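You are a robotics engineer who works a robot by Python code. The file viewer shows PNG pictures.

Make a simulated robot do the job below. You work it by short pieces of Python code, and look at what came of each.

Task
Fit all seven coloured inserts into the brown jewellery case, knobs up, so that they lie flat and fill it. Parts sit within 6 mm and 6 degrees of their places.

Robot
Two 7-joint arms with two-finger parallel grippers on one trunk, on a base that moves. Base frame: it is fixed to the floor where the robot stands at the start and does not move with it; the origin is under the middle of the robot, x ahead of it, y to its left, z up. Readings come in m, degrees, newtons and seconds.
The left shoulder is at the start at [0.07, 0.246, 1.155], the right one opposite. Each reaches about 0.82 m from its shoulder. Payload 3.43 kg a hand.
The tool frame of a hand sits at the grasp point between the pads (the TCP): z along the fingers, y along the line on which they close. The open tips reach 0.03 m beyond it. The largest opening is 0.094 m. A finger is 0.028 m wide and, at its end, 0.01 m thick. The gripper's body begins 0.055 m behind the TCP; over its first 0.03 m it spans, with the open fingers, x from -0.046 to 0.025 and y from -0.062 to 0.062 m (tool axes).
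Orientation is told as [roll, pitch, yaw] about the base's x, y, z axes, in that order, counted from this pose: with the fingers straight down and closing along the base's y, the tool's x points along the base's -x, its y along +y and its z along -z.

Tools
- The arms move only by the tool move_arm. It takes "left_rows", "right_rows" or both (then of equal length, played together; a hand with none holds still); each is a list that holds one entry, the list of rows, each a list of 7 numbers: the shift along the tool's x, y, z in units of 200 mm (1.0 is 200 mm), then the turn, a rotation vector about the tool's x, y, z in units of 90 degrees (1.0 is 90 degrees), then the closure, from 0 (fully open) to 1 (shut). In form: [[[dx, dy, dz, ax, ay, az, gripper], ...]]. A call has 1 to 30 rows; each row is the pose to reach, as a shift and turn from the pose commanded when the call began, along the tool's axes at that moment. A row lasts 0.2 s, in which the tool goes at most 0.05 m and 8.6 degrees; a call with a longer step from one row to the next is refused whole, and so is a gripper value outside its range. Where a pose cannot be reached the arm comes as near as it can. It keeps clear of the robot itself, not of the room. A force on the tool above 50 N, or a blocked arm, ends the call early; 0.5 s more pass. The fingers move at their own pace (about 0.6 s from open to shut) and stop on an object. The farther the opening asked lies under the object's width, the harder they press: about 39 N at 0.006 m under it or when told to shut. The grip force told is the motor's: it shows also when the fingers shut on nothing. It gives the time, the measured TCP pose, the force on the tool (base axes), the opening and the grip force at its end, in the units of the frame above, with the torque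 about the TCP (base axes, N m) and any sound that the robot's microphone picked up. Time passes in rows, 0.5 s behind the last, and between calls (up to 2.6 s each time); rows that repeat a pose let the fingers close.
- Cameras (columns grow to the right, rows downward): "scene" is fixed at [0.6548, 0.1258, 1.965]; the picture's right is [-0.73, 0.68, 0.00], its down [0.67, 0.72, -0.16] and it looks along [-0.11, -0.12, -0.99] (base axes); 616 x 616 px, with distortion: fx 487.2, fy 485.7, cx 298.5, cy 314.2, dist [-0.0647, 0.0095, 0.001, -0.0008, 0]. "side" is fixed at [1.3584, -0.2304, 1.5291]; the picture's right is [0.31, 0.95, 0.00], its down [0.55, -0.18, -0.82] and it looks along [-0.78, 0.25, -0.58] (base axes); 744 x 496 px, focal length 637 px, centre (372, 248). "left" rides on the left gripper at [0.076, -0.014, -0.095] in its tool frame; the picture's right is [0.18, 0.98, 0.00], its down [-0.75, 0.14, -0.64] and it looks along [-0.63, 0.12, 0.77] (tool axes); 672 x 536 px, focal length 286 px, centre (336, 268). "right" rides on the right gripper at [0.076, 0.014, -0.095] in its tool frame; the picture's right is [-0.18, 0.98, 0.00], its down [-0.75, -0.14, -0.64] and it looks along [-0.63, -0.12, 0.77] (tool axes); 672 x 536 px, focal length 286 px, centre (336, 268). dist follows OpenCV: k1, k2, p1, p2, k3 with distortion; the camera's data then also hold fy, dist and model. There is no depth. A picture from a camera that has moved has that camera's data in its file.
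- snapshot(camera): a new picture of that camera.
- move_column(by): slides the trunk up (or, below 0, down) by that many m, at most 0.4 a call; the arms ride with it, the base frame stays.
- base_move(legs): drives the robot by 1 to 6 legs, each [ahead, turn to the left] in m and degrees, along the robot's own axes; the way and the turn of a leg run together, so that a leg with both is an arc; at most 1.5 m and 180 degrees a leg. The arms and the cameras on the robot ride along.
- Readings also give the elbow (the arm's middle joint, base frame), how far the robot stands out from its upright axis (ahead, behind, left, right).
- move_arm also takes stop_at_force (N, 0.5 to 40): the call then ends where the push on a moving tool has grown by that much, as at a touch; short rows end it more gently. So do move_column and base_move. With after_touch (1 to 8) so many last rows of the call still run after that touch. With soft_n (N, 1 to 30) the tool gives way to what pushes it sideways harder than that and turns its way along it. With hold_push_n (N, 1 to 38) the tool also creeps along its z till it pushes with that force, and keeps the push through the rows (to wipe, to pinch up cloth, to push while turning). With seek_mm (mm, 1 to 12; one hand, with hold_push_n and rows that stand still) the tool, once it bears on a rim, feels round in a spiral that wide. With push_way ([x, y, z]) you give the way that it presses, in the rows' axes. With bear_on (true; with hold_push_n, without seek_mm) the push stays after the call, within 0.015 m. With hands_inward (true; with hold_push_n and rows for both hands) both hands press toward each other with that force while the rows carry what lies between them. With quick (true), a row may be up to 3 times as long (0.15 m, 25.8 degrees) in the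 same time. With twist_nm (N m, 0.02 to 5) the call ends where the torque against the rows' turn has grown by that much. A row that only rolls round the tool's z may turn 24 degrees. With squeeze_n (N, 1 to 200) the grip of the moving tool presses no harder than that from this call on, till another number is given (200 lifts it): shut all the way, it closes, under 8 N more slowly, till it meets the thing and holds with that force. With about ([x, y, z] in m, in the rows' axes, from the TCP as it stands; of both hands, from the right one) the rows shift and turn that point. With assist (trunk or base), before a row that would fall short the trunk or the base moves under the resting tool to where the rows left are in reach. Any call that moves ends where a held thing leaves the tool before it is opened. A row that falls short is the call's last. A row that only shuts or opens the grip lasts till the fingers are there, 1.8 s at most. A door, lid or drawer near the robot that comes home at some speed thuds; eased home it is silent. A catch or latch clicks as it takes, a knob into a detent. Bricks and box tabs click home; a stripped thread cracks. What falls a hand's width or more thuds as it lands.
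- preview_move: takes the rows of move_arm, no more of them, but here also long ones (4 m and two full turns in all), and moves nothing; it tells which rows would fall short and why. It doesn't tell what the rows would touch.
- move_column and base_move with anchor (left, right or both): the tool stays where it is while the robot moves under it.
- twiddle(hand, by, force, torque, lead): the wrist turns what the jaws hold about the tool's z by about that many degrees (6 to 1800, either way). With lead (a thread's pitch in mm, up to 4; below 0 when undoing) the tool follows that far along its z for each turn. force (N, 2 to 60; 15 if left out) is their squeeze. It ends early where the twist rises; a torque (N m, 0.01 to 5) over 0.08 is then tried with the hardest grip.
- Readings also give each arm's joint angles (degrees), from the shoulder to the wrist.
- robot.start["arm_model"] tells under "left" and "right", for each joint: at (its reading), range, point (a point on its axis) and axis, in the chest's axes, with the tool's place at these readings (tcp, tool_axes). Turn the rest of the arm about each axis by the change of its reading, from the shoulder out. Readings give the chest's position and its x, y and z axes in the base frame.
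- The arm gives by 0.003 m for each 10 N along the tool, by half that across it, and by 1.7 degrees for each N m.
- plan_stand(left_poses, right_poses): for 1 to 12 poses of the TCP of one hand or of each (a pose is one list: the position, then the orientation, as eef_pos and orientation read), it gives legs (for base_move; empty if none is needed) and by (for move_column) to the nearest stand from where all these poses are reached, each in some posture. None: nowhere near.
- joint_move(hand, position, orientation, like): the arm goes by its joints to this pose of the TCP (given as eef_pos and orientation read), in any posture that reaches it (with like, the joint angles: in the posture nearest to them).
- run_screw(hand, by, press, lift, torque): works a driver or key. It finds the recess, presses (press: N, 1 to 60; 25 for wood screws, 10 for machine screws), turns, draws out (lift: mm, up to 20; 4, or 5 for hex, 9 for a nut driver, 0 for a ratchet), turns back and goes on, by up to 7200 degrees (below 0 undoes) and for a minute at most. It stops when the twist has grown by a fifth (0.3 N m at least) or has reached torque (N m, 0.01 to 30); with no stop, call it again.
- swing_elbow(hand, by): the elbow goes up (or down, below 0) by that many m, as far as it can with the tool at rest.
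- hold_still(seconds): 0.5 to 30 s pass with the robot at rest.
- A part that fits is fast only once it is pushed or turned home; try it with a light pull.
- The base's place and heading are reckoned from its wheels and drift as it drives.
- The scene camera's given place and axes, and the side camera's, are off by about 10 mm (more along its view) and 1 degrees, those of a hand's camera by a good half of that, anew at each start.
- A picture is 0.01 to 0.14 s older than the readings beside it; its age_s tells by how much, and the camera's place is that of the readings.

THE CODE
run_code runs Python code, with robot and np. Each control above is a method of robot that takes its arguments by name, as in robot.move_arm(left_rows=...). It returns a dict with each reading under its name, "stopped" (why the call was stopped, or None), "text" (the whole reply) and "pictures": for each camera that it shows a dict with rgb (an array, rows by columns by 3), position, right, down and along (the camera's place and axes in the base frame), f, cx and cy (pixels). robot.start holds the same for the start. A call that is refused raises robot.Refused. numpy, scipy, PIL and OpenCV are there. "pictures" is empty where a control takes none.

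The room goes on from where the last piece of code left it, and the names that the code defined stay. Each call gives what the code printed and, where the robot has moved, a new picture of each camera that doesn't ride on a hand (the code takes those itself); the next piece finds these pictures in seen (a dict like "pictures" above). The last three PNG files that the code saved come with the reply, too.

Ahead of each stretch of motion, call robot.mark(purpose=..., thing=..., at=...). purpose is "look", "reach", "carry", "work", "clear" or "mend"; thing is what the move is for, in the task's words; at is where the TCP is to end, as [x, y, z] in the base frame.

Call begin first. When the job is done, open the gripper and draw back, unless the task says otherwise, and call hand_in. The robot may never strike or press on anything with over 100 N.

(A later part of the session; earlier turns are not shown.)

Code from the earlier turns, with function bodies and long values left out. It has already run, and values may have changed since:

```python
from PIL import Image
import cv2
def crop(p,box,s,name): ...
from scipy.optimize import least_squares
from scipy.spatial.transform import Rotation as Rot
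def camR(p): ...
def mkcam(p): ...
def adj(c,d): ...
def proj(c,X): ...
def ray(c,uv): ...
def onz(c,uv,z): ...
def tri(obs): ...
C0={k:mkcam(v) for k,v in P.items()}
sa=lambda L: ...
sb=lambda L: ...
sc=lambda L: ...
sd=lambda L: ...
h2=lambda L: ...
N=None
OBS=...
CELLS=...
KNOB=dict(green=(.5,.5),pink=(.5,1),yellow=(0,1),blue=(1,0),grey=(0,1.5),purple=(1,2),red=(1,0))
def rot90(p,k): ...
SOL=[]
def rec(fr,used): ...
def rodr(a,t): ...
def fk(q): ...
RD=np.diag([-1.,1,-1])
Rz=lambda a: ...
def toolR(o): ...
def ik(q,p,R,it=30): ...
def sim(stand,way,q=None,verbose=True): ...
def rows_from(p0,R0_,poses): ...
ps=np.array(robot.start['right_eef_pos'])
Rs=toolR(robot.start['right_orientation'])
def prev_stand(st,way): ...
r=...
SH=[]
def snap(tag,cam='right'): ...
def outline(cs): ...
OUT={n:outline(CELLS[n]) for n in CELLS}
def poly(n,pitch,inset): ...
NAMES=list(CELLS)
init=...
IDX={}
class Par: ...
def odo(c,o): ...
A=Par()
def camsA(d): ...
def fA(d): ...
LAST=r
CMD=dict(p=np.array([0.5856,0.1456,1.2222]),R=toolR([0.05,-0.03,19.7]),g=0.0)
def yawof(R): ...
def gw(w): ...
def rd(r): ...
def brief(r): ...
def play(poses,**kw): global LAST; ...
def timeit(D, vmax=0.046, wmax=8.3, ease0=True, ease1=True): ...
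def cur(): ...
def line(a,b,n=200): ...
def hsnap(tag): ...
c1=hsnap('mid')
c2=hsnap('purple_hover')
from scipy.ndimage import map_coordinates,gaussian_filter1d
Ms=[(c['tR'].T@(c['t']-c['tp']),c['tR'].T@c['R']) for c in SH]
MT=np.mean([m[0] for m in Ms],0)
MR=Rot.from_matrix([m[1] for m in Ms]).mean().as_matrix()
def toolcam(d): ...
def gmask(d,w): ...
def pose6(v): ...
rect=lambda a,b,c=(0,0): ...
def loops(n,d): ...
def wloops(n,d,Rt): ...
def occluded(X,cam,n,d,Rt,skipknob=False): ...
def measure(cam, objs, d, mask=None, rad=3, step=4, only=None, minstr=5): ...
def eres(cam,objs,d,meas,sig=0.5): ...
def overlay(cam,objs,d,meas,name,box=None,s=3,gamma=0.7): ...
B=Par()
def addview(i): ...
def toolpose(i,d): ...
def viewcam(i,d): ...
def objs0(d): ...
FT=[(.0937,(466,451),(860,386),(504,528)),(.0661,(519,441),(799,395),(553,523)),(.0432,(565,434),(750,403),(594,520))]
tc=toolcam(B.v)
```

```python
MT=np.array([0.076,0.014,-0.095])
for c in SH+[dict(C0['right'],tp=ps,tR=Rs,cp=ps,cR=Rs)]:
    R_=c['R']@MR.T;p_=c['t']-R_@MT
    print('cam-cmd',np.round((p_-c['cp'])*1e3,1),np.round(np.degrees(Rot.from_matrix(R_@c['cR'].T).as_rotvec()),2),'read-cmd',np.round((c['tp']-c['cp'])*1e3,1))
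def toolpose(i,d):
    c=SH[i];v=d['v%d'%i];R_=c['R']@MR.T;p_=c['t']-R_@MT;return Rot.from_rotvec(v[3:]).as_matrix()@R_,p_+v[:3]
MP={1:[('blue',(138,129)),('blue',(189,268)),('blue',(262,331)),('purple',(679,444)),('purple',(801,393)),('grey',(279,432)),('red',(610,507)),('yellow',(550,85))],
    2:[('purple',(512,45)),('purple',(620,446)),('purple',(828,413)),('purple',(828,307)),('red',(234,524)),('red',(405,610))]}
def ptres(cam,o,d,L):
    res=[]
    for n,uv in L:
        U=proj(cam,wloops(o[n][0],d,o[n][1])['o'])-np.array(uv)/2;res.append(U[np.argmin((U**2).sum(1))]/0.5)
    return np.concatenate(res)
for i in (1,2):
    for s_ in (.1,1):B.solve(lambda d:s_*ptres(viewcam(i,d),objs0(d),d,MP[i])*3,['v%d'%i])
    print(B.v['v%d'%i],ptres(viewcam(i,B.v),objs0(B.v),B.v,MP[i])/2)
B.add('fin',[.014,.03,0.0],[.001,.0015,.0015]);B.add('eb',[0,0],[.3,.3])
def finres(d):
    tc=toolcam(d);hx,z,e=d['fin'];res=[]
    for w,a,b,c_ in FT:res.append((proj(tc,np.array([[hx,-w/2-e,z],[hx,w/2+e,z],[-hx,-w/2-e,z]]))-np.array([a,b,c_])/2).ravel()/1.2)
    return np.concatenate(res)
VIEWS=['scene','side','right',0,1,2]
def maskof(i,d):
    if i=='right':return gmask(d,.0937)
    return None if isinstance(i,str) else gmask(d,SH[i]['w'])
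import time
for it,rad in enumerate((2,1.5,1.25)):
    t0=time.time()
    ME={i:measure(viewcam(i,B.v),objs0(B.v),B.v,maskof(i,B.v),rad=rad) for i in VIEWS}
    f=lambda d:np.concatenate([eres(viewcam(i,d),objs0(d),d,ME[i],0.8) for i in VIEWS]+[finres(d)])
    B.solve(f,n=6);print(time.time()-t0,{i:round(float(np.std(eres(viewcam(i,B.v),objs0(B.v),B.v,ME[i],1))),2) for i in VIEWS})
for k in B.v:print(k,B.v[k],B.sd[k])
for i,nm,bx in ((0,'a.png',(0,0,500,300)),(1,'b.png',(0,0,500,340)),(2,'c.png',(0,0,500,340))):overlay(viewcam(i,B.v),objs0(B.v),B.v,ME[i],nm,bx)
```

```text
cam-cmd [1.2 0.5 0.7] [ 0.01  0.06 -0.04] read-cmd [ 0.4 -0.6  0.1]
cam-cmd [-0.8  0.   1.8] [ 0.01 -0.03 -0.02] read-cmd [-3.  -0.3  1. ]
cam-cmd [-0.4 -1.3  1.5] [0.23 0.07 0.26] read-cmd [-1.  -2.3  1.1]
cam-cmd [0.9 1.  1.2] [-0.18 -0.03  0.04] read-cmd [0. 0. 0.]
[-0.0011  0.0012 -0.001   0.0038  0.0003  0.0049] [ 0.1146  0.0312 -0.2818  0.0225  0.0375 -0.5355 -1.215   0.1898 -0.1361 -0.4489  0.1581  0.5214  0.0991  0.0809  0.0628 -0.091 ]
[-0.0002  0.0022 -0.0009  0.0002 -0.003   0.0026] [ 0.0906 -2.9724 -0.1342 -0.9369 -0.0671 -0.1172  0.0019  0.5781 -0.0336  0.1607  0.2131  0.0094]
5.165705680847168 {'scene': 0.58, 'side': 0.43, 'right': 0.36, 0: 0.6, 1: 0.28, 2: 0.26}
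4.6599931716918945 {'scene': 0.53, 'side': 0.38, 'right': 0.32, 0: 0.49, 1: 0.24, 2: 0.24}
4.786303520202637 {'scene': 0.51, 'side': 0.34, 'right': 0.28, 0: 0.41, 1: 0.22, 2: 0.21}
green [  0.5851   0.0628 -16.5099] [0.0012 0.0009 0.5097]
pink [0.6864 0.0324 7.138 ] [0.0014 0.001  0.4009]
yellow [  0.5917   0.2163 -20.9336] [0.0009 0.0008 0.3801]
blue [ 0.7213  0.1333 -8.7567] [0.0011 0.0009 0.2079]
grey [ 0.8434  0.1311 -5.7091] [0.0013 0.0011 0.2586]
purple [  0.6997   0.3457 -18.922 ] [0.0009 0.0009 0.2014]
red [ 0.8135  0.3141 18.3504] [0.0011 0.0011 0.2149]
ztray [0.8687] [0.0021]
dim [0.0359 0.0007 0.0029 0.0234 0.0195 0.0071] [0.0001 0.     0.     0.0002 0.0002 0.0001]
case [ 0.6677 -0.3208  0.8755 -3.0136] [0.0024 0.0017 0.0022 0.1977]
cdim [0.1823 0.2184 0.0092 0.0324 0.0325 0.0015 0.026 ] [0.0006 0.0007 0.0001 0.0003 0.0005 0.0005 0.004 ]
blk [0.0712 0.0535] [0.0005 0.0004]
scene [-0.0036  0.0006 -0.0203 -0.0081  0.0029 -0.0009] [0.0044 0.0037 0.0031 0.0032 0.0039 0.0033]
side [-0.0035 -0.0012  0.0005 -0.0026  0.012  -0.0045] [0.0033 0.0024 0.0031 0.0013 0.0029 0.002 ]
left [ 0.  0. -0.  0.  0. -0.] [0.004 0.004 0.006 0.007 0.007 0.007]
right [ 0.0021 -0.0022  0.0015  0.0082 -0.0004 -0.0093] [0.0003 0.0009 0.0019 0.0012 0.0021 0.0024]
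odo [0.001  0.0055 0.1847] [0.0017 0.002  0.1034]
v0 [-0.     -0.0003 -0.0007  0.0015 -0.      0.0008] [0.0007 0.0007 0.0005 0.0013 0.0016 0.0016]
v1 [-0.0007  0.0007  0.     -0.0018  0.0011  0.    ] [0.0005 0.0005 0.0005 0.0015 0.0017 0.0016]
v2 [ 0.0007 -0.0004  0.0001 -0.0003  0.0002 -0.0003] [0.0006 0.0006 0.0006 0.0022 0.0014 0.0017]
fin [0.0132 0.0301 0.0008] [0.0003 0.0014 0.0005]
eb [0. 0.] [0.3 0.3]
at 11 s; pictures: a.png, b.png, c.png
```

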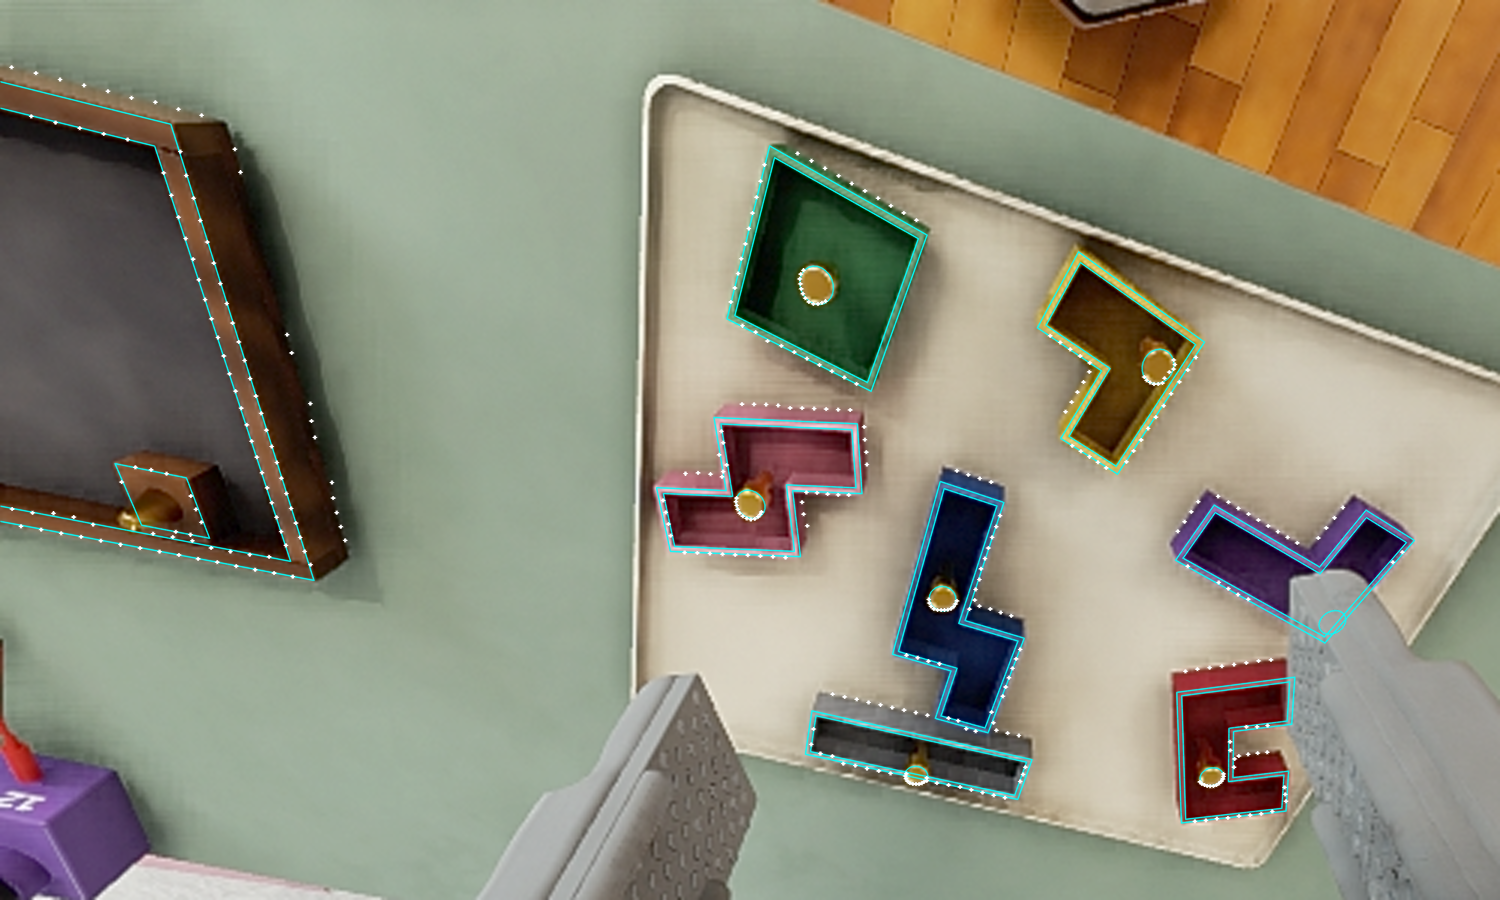

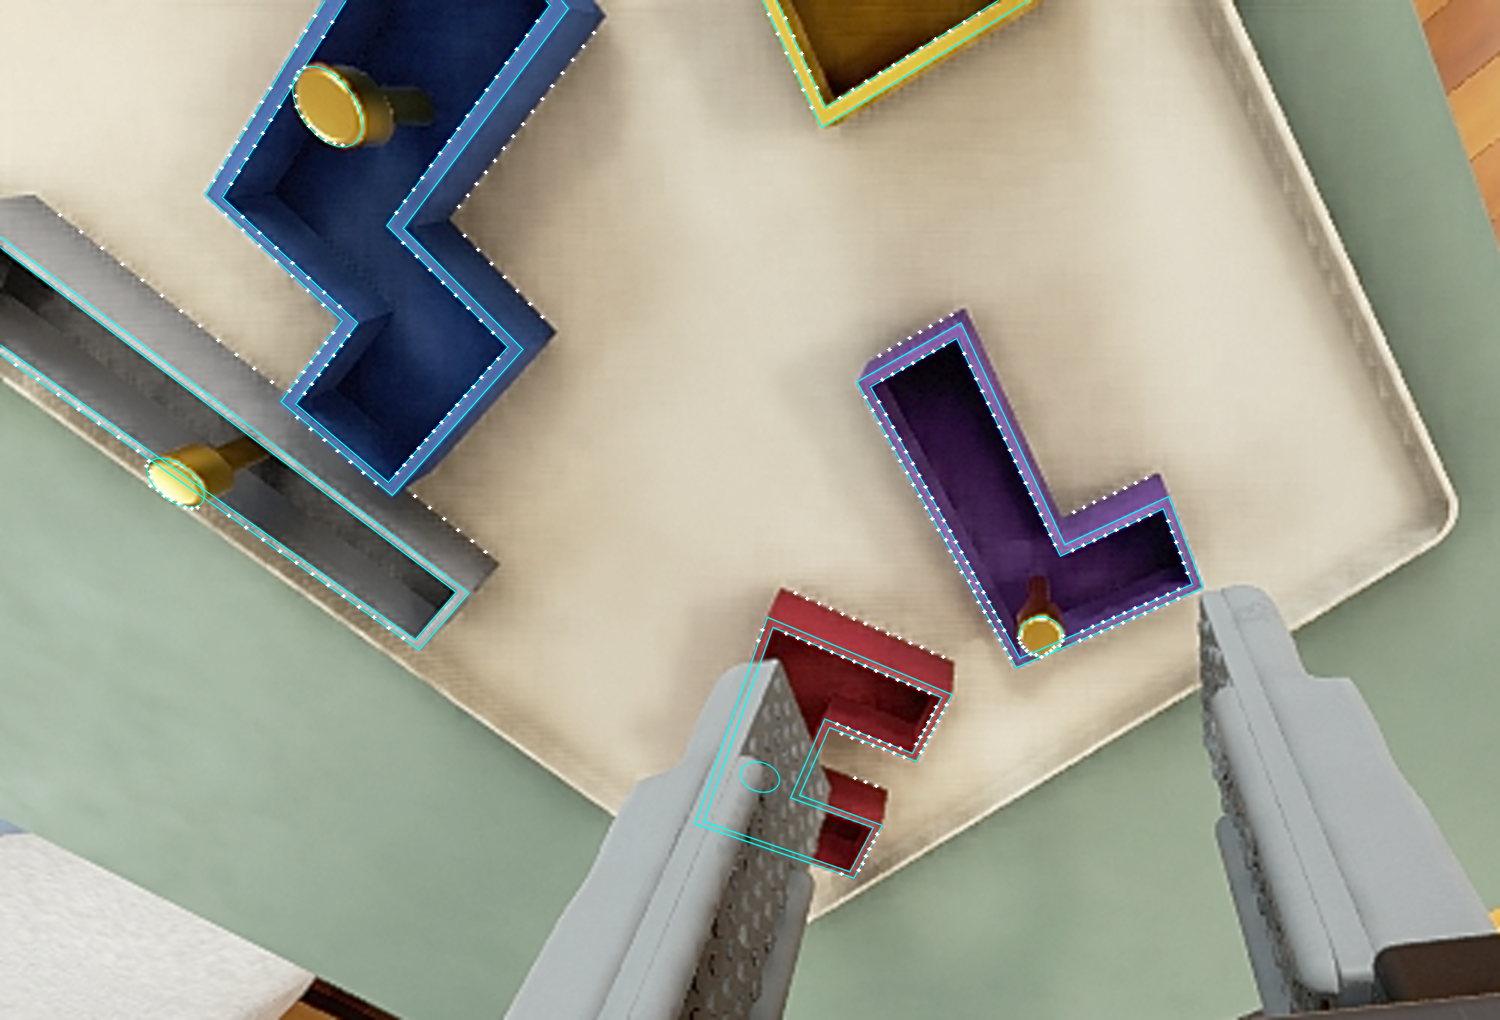

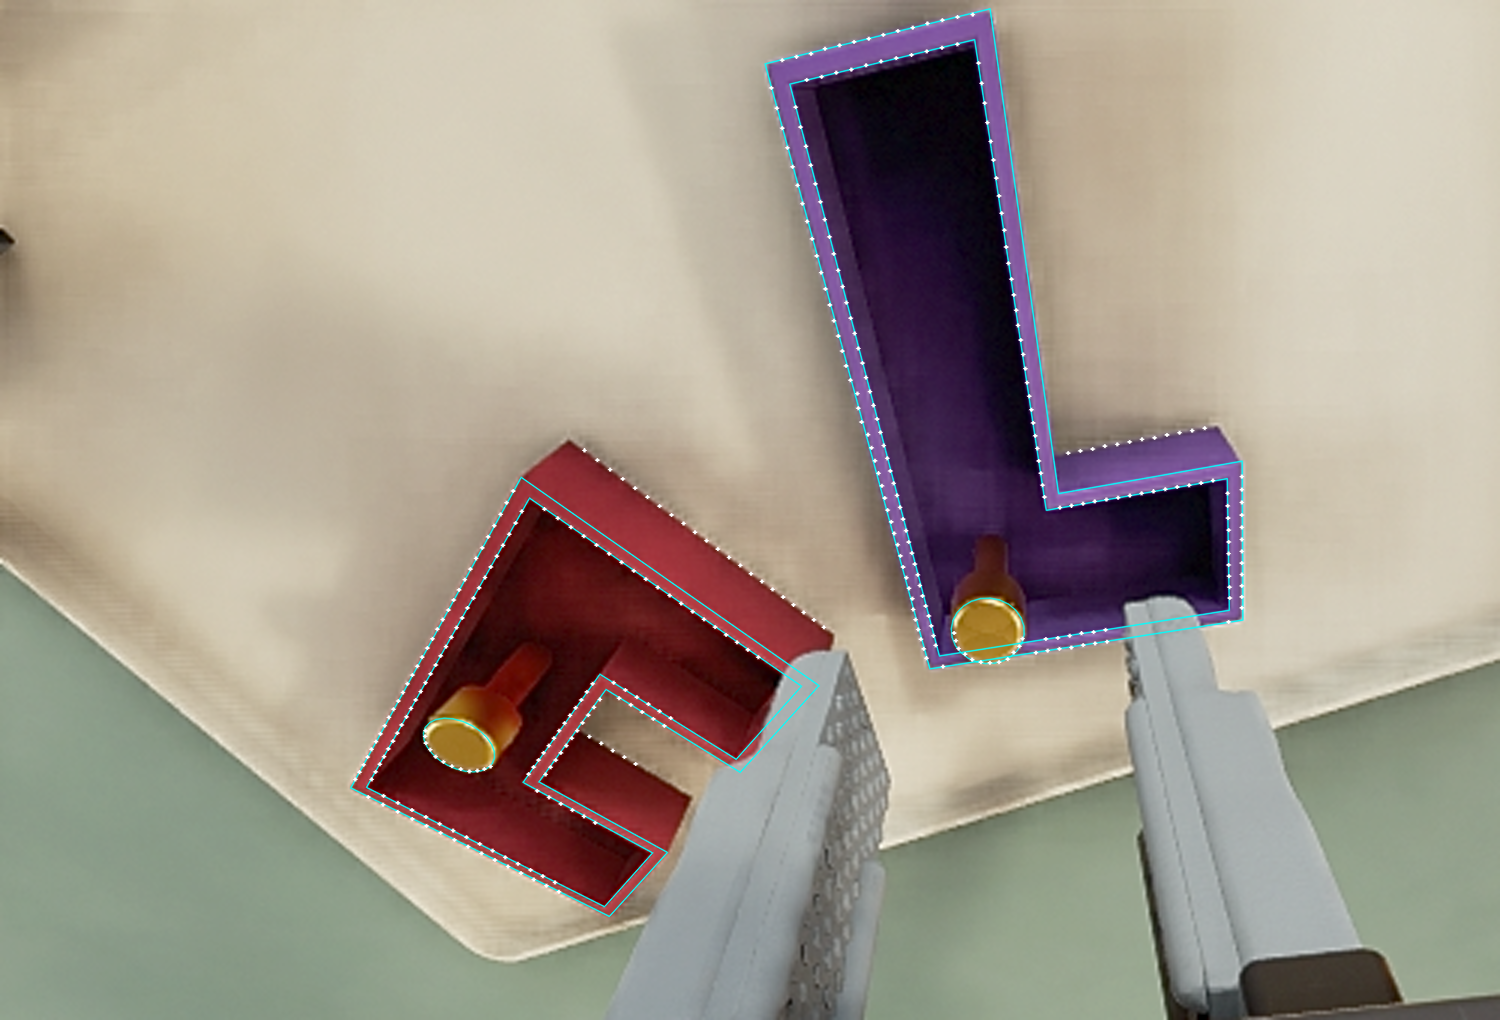

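```python
def grasp(i,target,yaw_true,w=0.036):
    R_,p_=toolpose(i,B.v);goal=CMD['p']+np.array(target)-p_;yw=yawof(CMD['R'])+(yaw_true-yawof(R_))
    a=cur();s=np.linspace(0,1,100)[:,None];D=a+(np.r_[goal,yw,gw(w)]-a)*np.clip(s*1.8,0,1);D[:,2]=a[2]+(goal[2]-a[2])*s[:,0]
    ps_=timeit(D);e=ps_[-1]
    return play(ps_+[e,(e[0],e[1],1.0)])
grasp(2,[*B.v['purple'][:2],B.v['ztray'][0]+0.034],B.v['purple'][2]+90)
c=hsnap('purple_grip');crop(c,(0,0,672,400),2,'a.png')
```

```text
t 12.6 stop None pos [0.7005, 0.3466, 0.9004] ori [0.1, -0.2, 70.6] F [-0.2, 0.0, -0.3] M [-0.02, 0.01, -0.02] w 0.0133 gf 39.5 q [96.1, 12.6, 57.4, 74.6, -54.1, -72.7, 25.4] chest [0.1666, 0.2116, 1.2252]
['right_mean force: [-0.02, 0.53, -0.07]', "right joints allow a turn about the tool's z of: [190.0, -210.0]"]
  read-cmd mm [ 1.1 -0.8 -0.7] deg [ 0.22  0.03 -0.24]
at 13 s; pictures: scene, side, a.png
```

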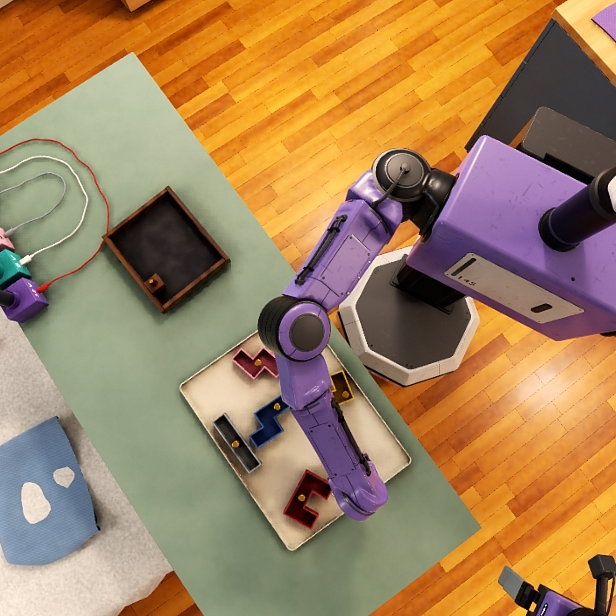

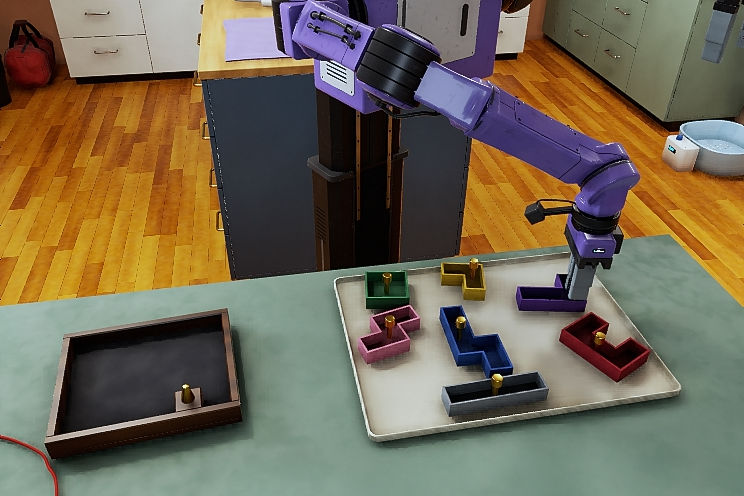

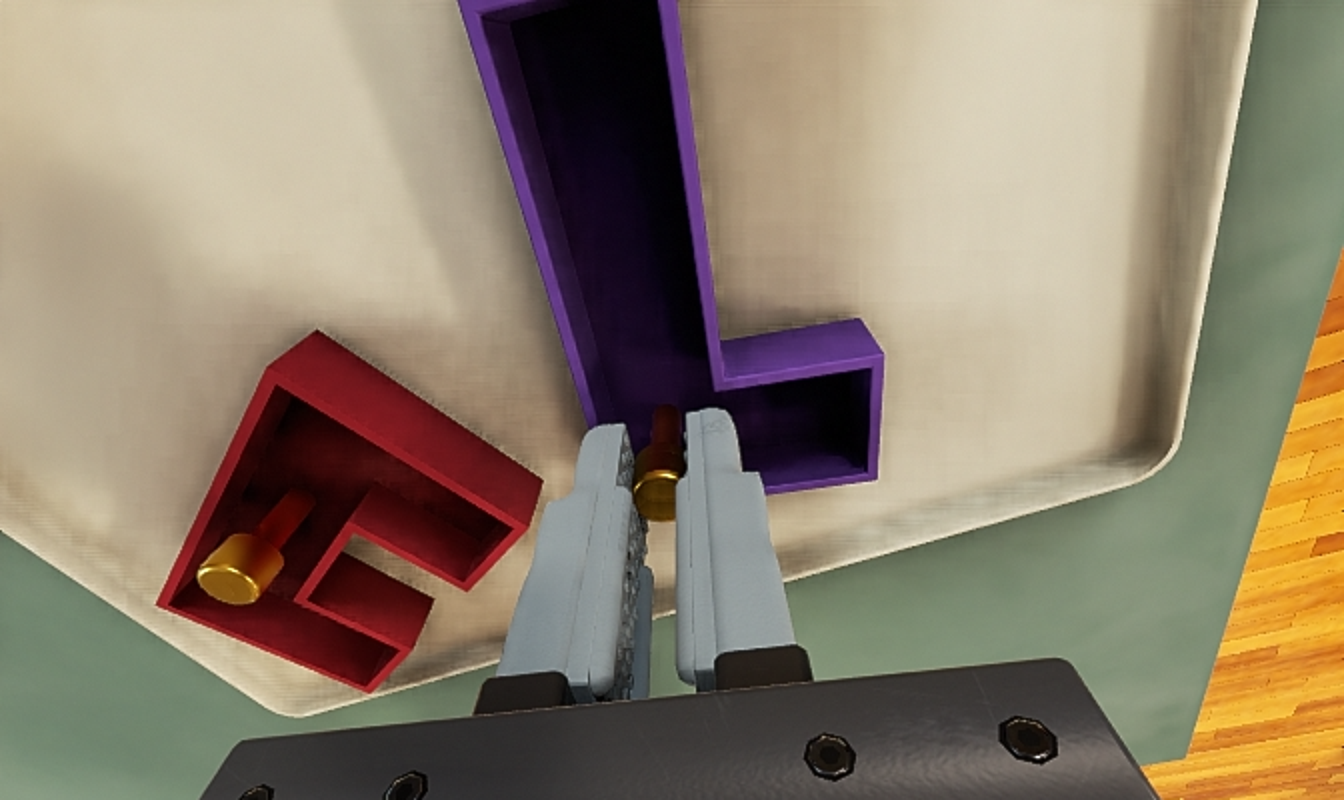

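```python
from scipy.ndimage import gaussian_filter
def coarse(cam,objs,d,mask,keys,rng=0.004,dyaw=(0,),dzs=(0,)):
    m=measure(cam,objs,d,mask,rad=3,only=keys,minstr=-1,step=5);X=[];Nn=[];pol=[]
    for (key,lk),(I,S,M,n_,w) in m.items():
        V=wloops(objs[key][0],d,objs[key][1])[lk];X.append(V[I]+(V[(I+1)%len(V)]-V[I])*S[:,None]);Nn.append(n_);pol+=[lk=='i' and key!='case']*len(I)
    X=np.concatenate(X);Nn=np.concatenate(Nn);pol=np.array(pol);img=cam['rgb'].astype(np.float32)
    gx=gaussian_filter(img,(.9,.9,0),order=(0,1,0));gy=gaussian_filter(img,(.9,.9,0),order=(1,0,0));best=(-1e9,);c0=objs[keys[0]][1][1]
    g=np.arange(-rng,rng+1e-9,.0004);G=np.array([(a,b,z) for a in g for b in g for z in dzs])
    for ya in dyaw:
        XX=((X-c0)@Rz(ya).T+c0)[None]+G[:,None];U=(proj(cam,XX.reshape(-1,3))-.5).reshape(len(G),-1,2).astype(np.float32)
        v=cv2.remap(gx,U[...,0],U[...,1],cv2.INTER_LINEAR)*Nn[None,:,0,None]+cv2.remap(gy,U[...,0],U[...,1],cv2.INTER_LINEAR)*Nn[None,:,1,None]
        s=np.sqrt(np.linalg.norm(v,axis=2));s=np.where(pol[None]&(v.sum(2)>0),0,s).mean(1);j=s.argmax()
        if s[j]>best[0]:best=(s[j],G[j],ya)
    return best
ST={}  # view -> (tray names, held name, placed {name:param key})
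def objsv(i,d):
    if i not in ST:return objs0(d)
    tray,held,placed=ST[i];o={n:(n,(Rz(d[n][2]),np.r_[d[n][:2],d['ztray']])) for n in tray}
    if placed is not None:
        Rc=Rz(d['case'][3]);o['case']=('case',(Rc,d['case'][:3]))
        for n,k in placed.items():o[n]=(n,(Rc@Rz(d[k][2]),d['case'][:3]+Rc@np.r_[d[k][:2],d['zin']]))
    if held:
        R_,p_=toolpose(i,d);Rh,th=pose6(d['h%d'%i]);o[held]=(held,(R_@RD@Rh,p_+R_@RD@th))
    return o
B.add('zin',[-.0015],.003)
def fitview(i,tray,held=None,placed=None,h0=None,extra=(),rng=.003,show='a.png',box=(0,0,672,400),s=2):
    if 'v%d'%i not in B.v:addview(i)
    ST[i]=(list(tray),held,None if placed is None else dict(placed));vk='v%d'%i;hk='h%d'%i;keys=[vk]+list(extra)
    if held:B.add(hk,h0,[.003,.003,.003,3,1.5,1.5]);keys.append(hk)
    mask=gmask(B.v,SH[i]['w']);stat=[k for k in objsv(i,B.v) if k!=held]
    b=coarse(viewcam(i,B.v),objsv(i,B.v),B.v,mask,stat,rng,dzs=(-.001,0,.001));B.v[vk]=B.v[vk]-np.r_[b[1],0,0,0]
    if held:
        b=coarse(viewcam(i,B.v),objsv(i,B.v),B.v,mask,[held],.0024,dyaw=(-2,-1,0,1,2));R_,_=toolpose(i,B.v);B.v[hk]=B.v[hk]+np.r_[(R_@RD).T@b[1],b[2],0,0]
    for rad in (2.5,1.75,1.25):
        ME[i]=measure(viewcam(i,B.v),objsv(i,B.v),B.v,mask,rad=rad)
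        B.solve(lambda d:eres(viewcam(i,d),objsv(i,d),d,ME[i],0.6),keys,n=10)
    print('view',i,'rms',{k:round(float(np.sqrt(np.mean(eres(viewcam(i,B.v),objsv(i,B.v),B.v,{kk:v for kk,v in ME[i].items() if kk[0]==k},1)**2))),2) for k in set(kk[0] for kk in ME[i])})
    for k in keys:print('  ',k,B.v[k])
    if show:overlay(viewcam(i,B.v),objsv(i,B.v),B.v,ME[i],show,box,s)
def inhand0(i,n):
    if 'v%d'%i not in B.v:addview(i)
    R_,p_=toolpose(i,B.v);t=(R_@RD).T@(np.r_[B.v[n][:2],B.v['ztray']]-p_);t[1]=0;return np.r_[t,B.v[n][2]-yawof(R_),0,0]
TRAY=[n for n in NAMES if n!='purple']
fitview(3,TRAY,'purple',None,inhand0(3,'purple'))
SLOT={n:(np.array([(v[2][0]-2)*.036,(v[2][1]-2.5)*.036]),{0:0,1:-90,2:-180,3:-90}[v[1]]) for n,v in SOL[0].items()}
print(SLOT)
def arc(a,b,zt,up=0.03,down=0.02,gfrac=(0,1)):
    # up, over and down on a rounded path; the turn is spread over the way across
    a=np.array(a,float);b=np.array(b,float);L=np.linalg.norm(b[:2]-a[:2]);za=min(a[2]+up,zt-1e-3);zb=min(b[2]+down,zt-1e-3);r=min(0.09,L/2);th=np.linspace(0,np.pi/2,60)
    sz=np.r_[line([0,a[2]],[0,za],30),np.c_[r*(1-np.cos(th)),za+(zt-za)*np.sin(th)],line([r,zt],[L-r,zt],100),np.c_[L-r+r*np.sin(th),zb+(zt-zb)*np.cos(th)],line([L,zb],[L,b[2]],30)]
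    u=sz[:,0]/L;D=a+(b-a)*u[:,None];D[:,2]=sz[:,1];return D
def slotworld(n,off=(0,0)):
    c=B.v['case'];return c[:2]+Rz(c[3])[:2,:2]@(SLOT[n][0]+off),c[3]+SLOT[n][1]
def carry(n,i,clear=0.007,down=0.02):
    h=B.v['h%d'%i];xy,ya=slotworld(n);yw=ya-h[3];p=np.r_[xy,B.v['case'][2]+0.024+clear]-Rz(yw)@h[:3]
    robot.mark(purpose='carry',thing=n+' insert',at=[float(p[0]),float(p[1]),float(p[2]-clear-0.0255)])
    return play(timeit(arc(cur(),np.r_[p,yw,1.0],0.985,up=0.05,down=down)))
assert abs(B.v['h3'][3]+90)<3
carry('purple',3,clear=0.010,down=0.01)
c=hsnap('purple_over');crop(c,(0,0,672,400),2,'b.png')
```

```text
view 3 rms {'red': 0.2, 'purple': 0.26}
   v3 [ 0.0017  0.0007  0.0001  0.0002 -0.0013  0.0001]
   h3 [ -0.0021   0.0003  -0.032  -89.9904   0.0354   0.2219]
{'purple': (array([ 0.  , -0.09]), -90), 'blue': (array([ 0.   , -0.018]), -180), 'grey': (array([-0.072,  0.036]), 0), 'red': (array([-0.036,  0.054]), -90), 'pink': (array([0.036, 0.072]), -90), 'green': (array([ 0.054, -0.072]), 0), 'yellow': (array([0.072, 0.018]), -90)}
t 17.3 stop None pos [0.6625, -0.4122, 0.9411] ori [0.0, -0.1, -3.0] F [0.0, 0.9, -0.8] M [-0.02, 0.0, -0.01] w 0.0133 gf 39.2 q [139.4, 114.9, 51.9, 68.7, -74.6, -110.4, 18.7] chest [0.1669, 0.2111, 1.225]
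["right joints allow a turn about the tool's z of: [150.0, -190.0]"]
  read-cmd mm [-2.5 -1.1 -0.4] deg [-0.01 -0.1   0.02]
at 17 s; pictures: scene, side, a.png, b.png
```

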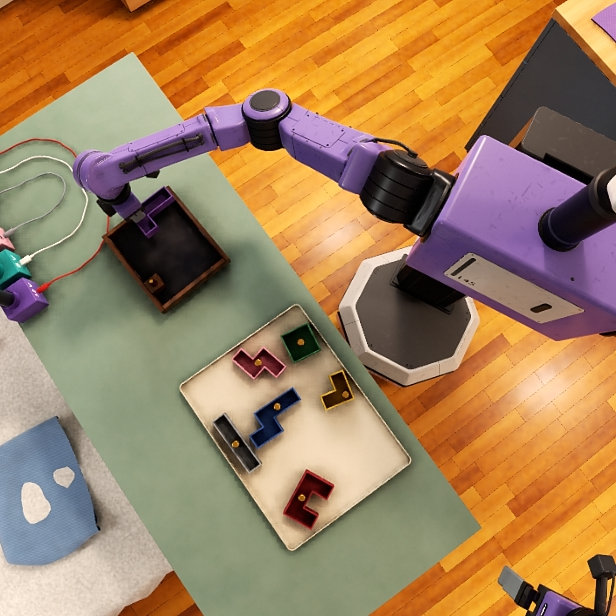

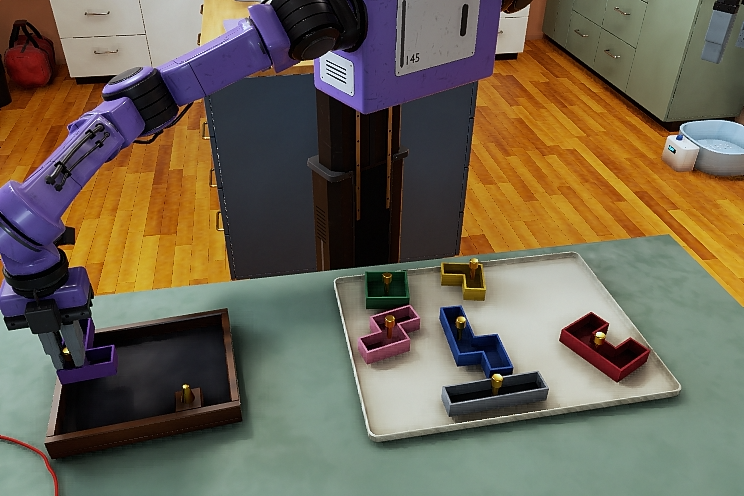

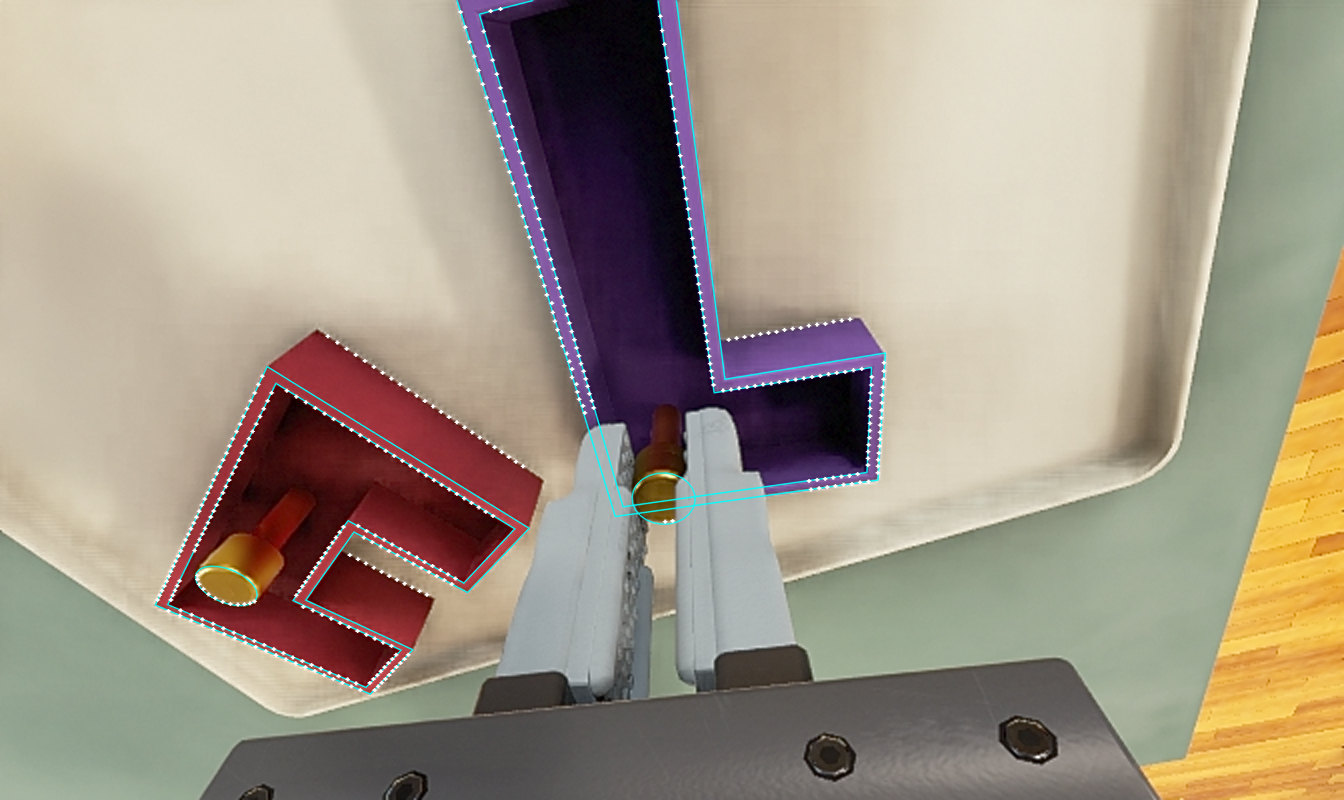

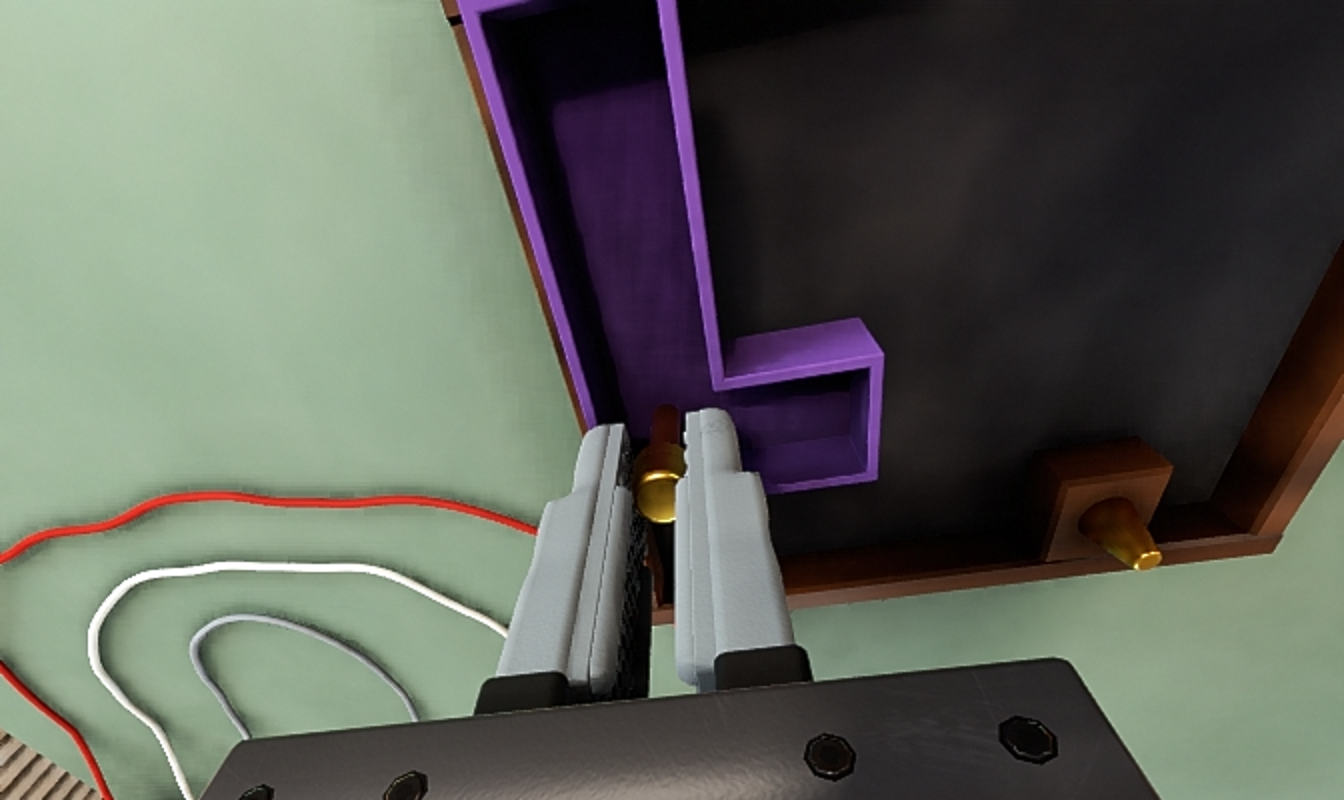

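```python
fitview(4,[],'purple',{},B.v['h3'],extra=['case'],rng=.005,show='a.png')
VIEWS=['scene','side','right',0,1,2,3,4]
def bundle(views,keys=None,rads=(1.5,1.25)):
    for rad in rads:
        for i in views:ME[i]=measure(viewcam(i,B.v),objsv(i,B.v),B.v,maskof(i,B.v),rad=rad)
        f=lambda d:np.concatenate([eres(viewcam(i,d),objsv(i,d),d,ME[i],1.5 if (isinstance(i,str) or i==0) else 0.6) for i in views]+[finres(d)])
        B.solve(f,keys,n=6);print({i:round(float(np.std(eres(viewcam(i,B.v),objsv(i,B.v),B.v,ME[i],1))),2) for i in views})
bundle(VIEWS)
for k in B.v:print(k,B.v[k],B.sd[k])
def relpose(i,n):
    o=objsv(i,B.v);R,t=o[n][1];Rc,tc_=o['case'][1];e=Rot.from_matrix(Rc.T@R@Rz(-SLOT[n][1])).as_rotvec();p=Rc.T@(t-tc_)
    print(n,'off mm',np.round((p-np.r_[SLOT[n][0],0])*1e3,2),'rot deg',np.round(np.degrees(e),2));return p,e
relpose(4,'purple')
overlay(viewcam(4,B.v),objsv(4,B.v),B.v,ME[4],'a.png',(200,0,672,330),3,0.55)
overlay(viewcam(4,B.v),objsv(4,B.v),B.v,ME[4],'b.png',(480,170,672,310),7,0.5)
overlay(viewcam('side',B.v),objsv('side',B.v),B.v,ME['side'],'c.png',(30,290,260,470),5,0.6)
```

```text
view 4 rms {'case': 0.4, 'purple': 0.16}
   v4 [-0.      0.      0.      0.0033  0.0009  0.    ]
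   case [ 0.6692 -0.323   0.875  -2.93  ]
   h4 [ -0.0023   0.0001  -0.0319 -89.9877   0.2383   0.2964]
{'scene': 0.53, 'side': 0.45, 'right': 0.37, 0: 0.42, 1: 0.2, 2: 0.19, 3: 0.2, 4: 0.15}
{'scene': 0.52, 'side': 0.38, 'right': 0.32, 0: 0.33, 1: 0.18, 2: 0.19, 3: 0.2, 4: 0.15}
green [  0.5849   0.0618 -16.3449] [0.0008 0.0006 0.8782]
pink [0.6866 0.0312 7.2844] [0.0009 0.0007 0.6349]
yellow [  0.5911   0.2156 -21.0575] [0.0007 0.0006 0.3697]
blue [ 0.7213  0.1327 -8.5748] [0.0008 0.0006 0.1272]
grey [ 0.8436  0.1314 -5.4016] [0.0009 0.0008 0.1948]
purple [  0.6991   0.3455 -18.8101] [0.0007 0.0008 0.1168]
red [ 0.8133  0.3139 18.4962] [0.0008 0.0008 0.124 ]
ztray [0.8687] [0.0015]
dim [0.036  0.0007 0.0029 0.0238 0.0194 0.007 ] [0.0001 0.     0.     0.0001 0.0002 0.0001]
case [ 0.6689 -0.3229  0.8748 -2.8217] [0.0011 0.0007 0.0016 0.1216]
cdim [0.1836 0.2194 0.0086 0.0328 0.0349 0.0011 0.026 ] [0.0005 0.0005 0.0001 0.0006 0.0003 0.0004 0.004 ]
blk [0.0713 0.0534] [0.0004 0.0003]
scene [-0.0011  0.0009 -0.0227 -0.0085  0.0014 -0.0027] [0.0052 0.0047 0.0022 0.0041 0.0046 0.0025]
side [ 0.0011 -0.0001 -0.0018 -0.0014  0.0084 -0.0056] [0.0032 0.0025 0.0019 0.002  0.003  0.0017]
left [-0. -0. -0. -0. -0.  0.] [0.004 0.004 0.006 0.007 0.007 0.007]
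right [ 0.0018 -0.0022  0.001   0.0082  0.0011 -0.0103] [0.0003 0.0008 0.0013 0.0012 0.0014 0.0015]
odo [0.001  0.0028 0.2319] [0.0009 0.0016 0.1093]
v0 [-0.     -0.0005 -0.0005 -0.0003  0.0005  0.0006] [0.0006 0.0006 0.0006 0.0015 0.0018 0.0016]
v1 [-0.0009  0.0004  0.0001 -0.0023  0.002   0.001 ] [0.0005 0.0005 0.0005 0.0015 0.0017 0.0015]
v2 [ 0.0001 -0.0007  0.      0.0004 -0.      0.0001] [0.0005 0.0005 0.0004 0.0019 0.0013 0.0015]
fin [0.0133 0.0301 0.0009] [0.0003 0.0013 0.0004]
eb [-0. -0.] [0.3 0.3]
zin [-0.0015] [0.003]
v3 [ 0.001   0.0005  0.      0.0008 -0.0012  0.0007] [0.0005 0.0005 0.0005 0.0018 0.0016 0.0017]
h3 [ -0.0021   0.0003  -0.032  -89.8743   0.1368   0.1654] [0.0008 0.0003 0.0014 0.1151 0.2244 0.3019]
v4 [-0.0002  0.0003 -0.0001  0.001   0.     -0.0007] [0.0008 0.0007 0.0006 0.0017 0.0022 0.002 ]
h4 [ -0.0023   0.0001  -0.0319 -89.8741   0.3648   0.1717] [0.0008 0.0003 0.0014 0.1148 0.2258 0.2988]
purple off mm [-1.78  0.52 35.27] rot deg [ 0.13 -0.43 -0.03]
at 17 s; pictures: a.png, b.png, c.png
```

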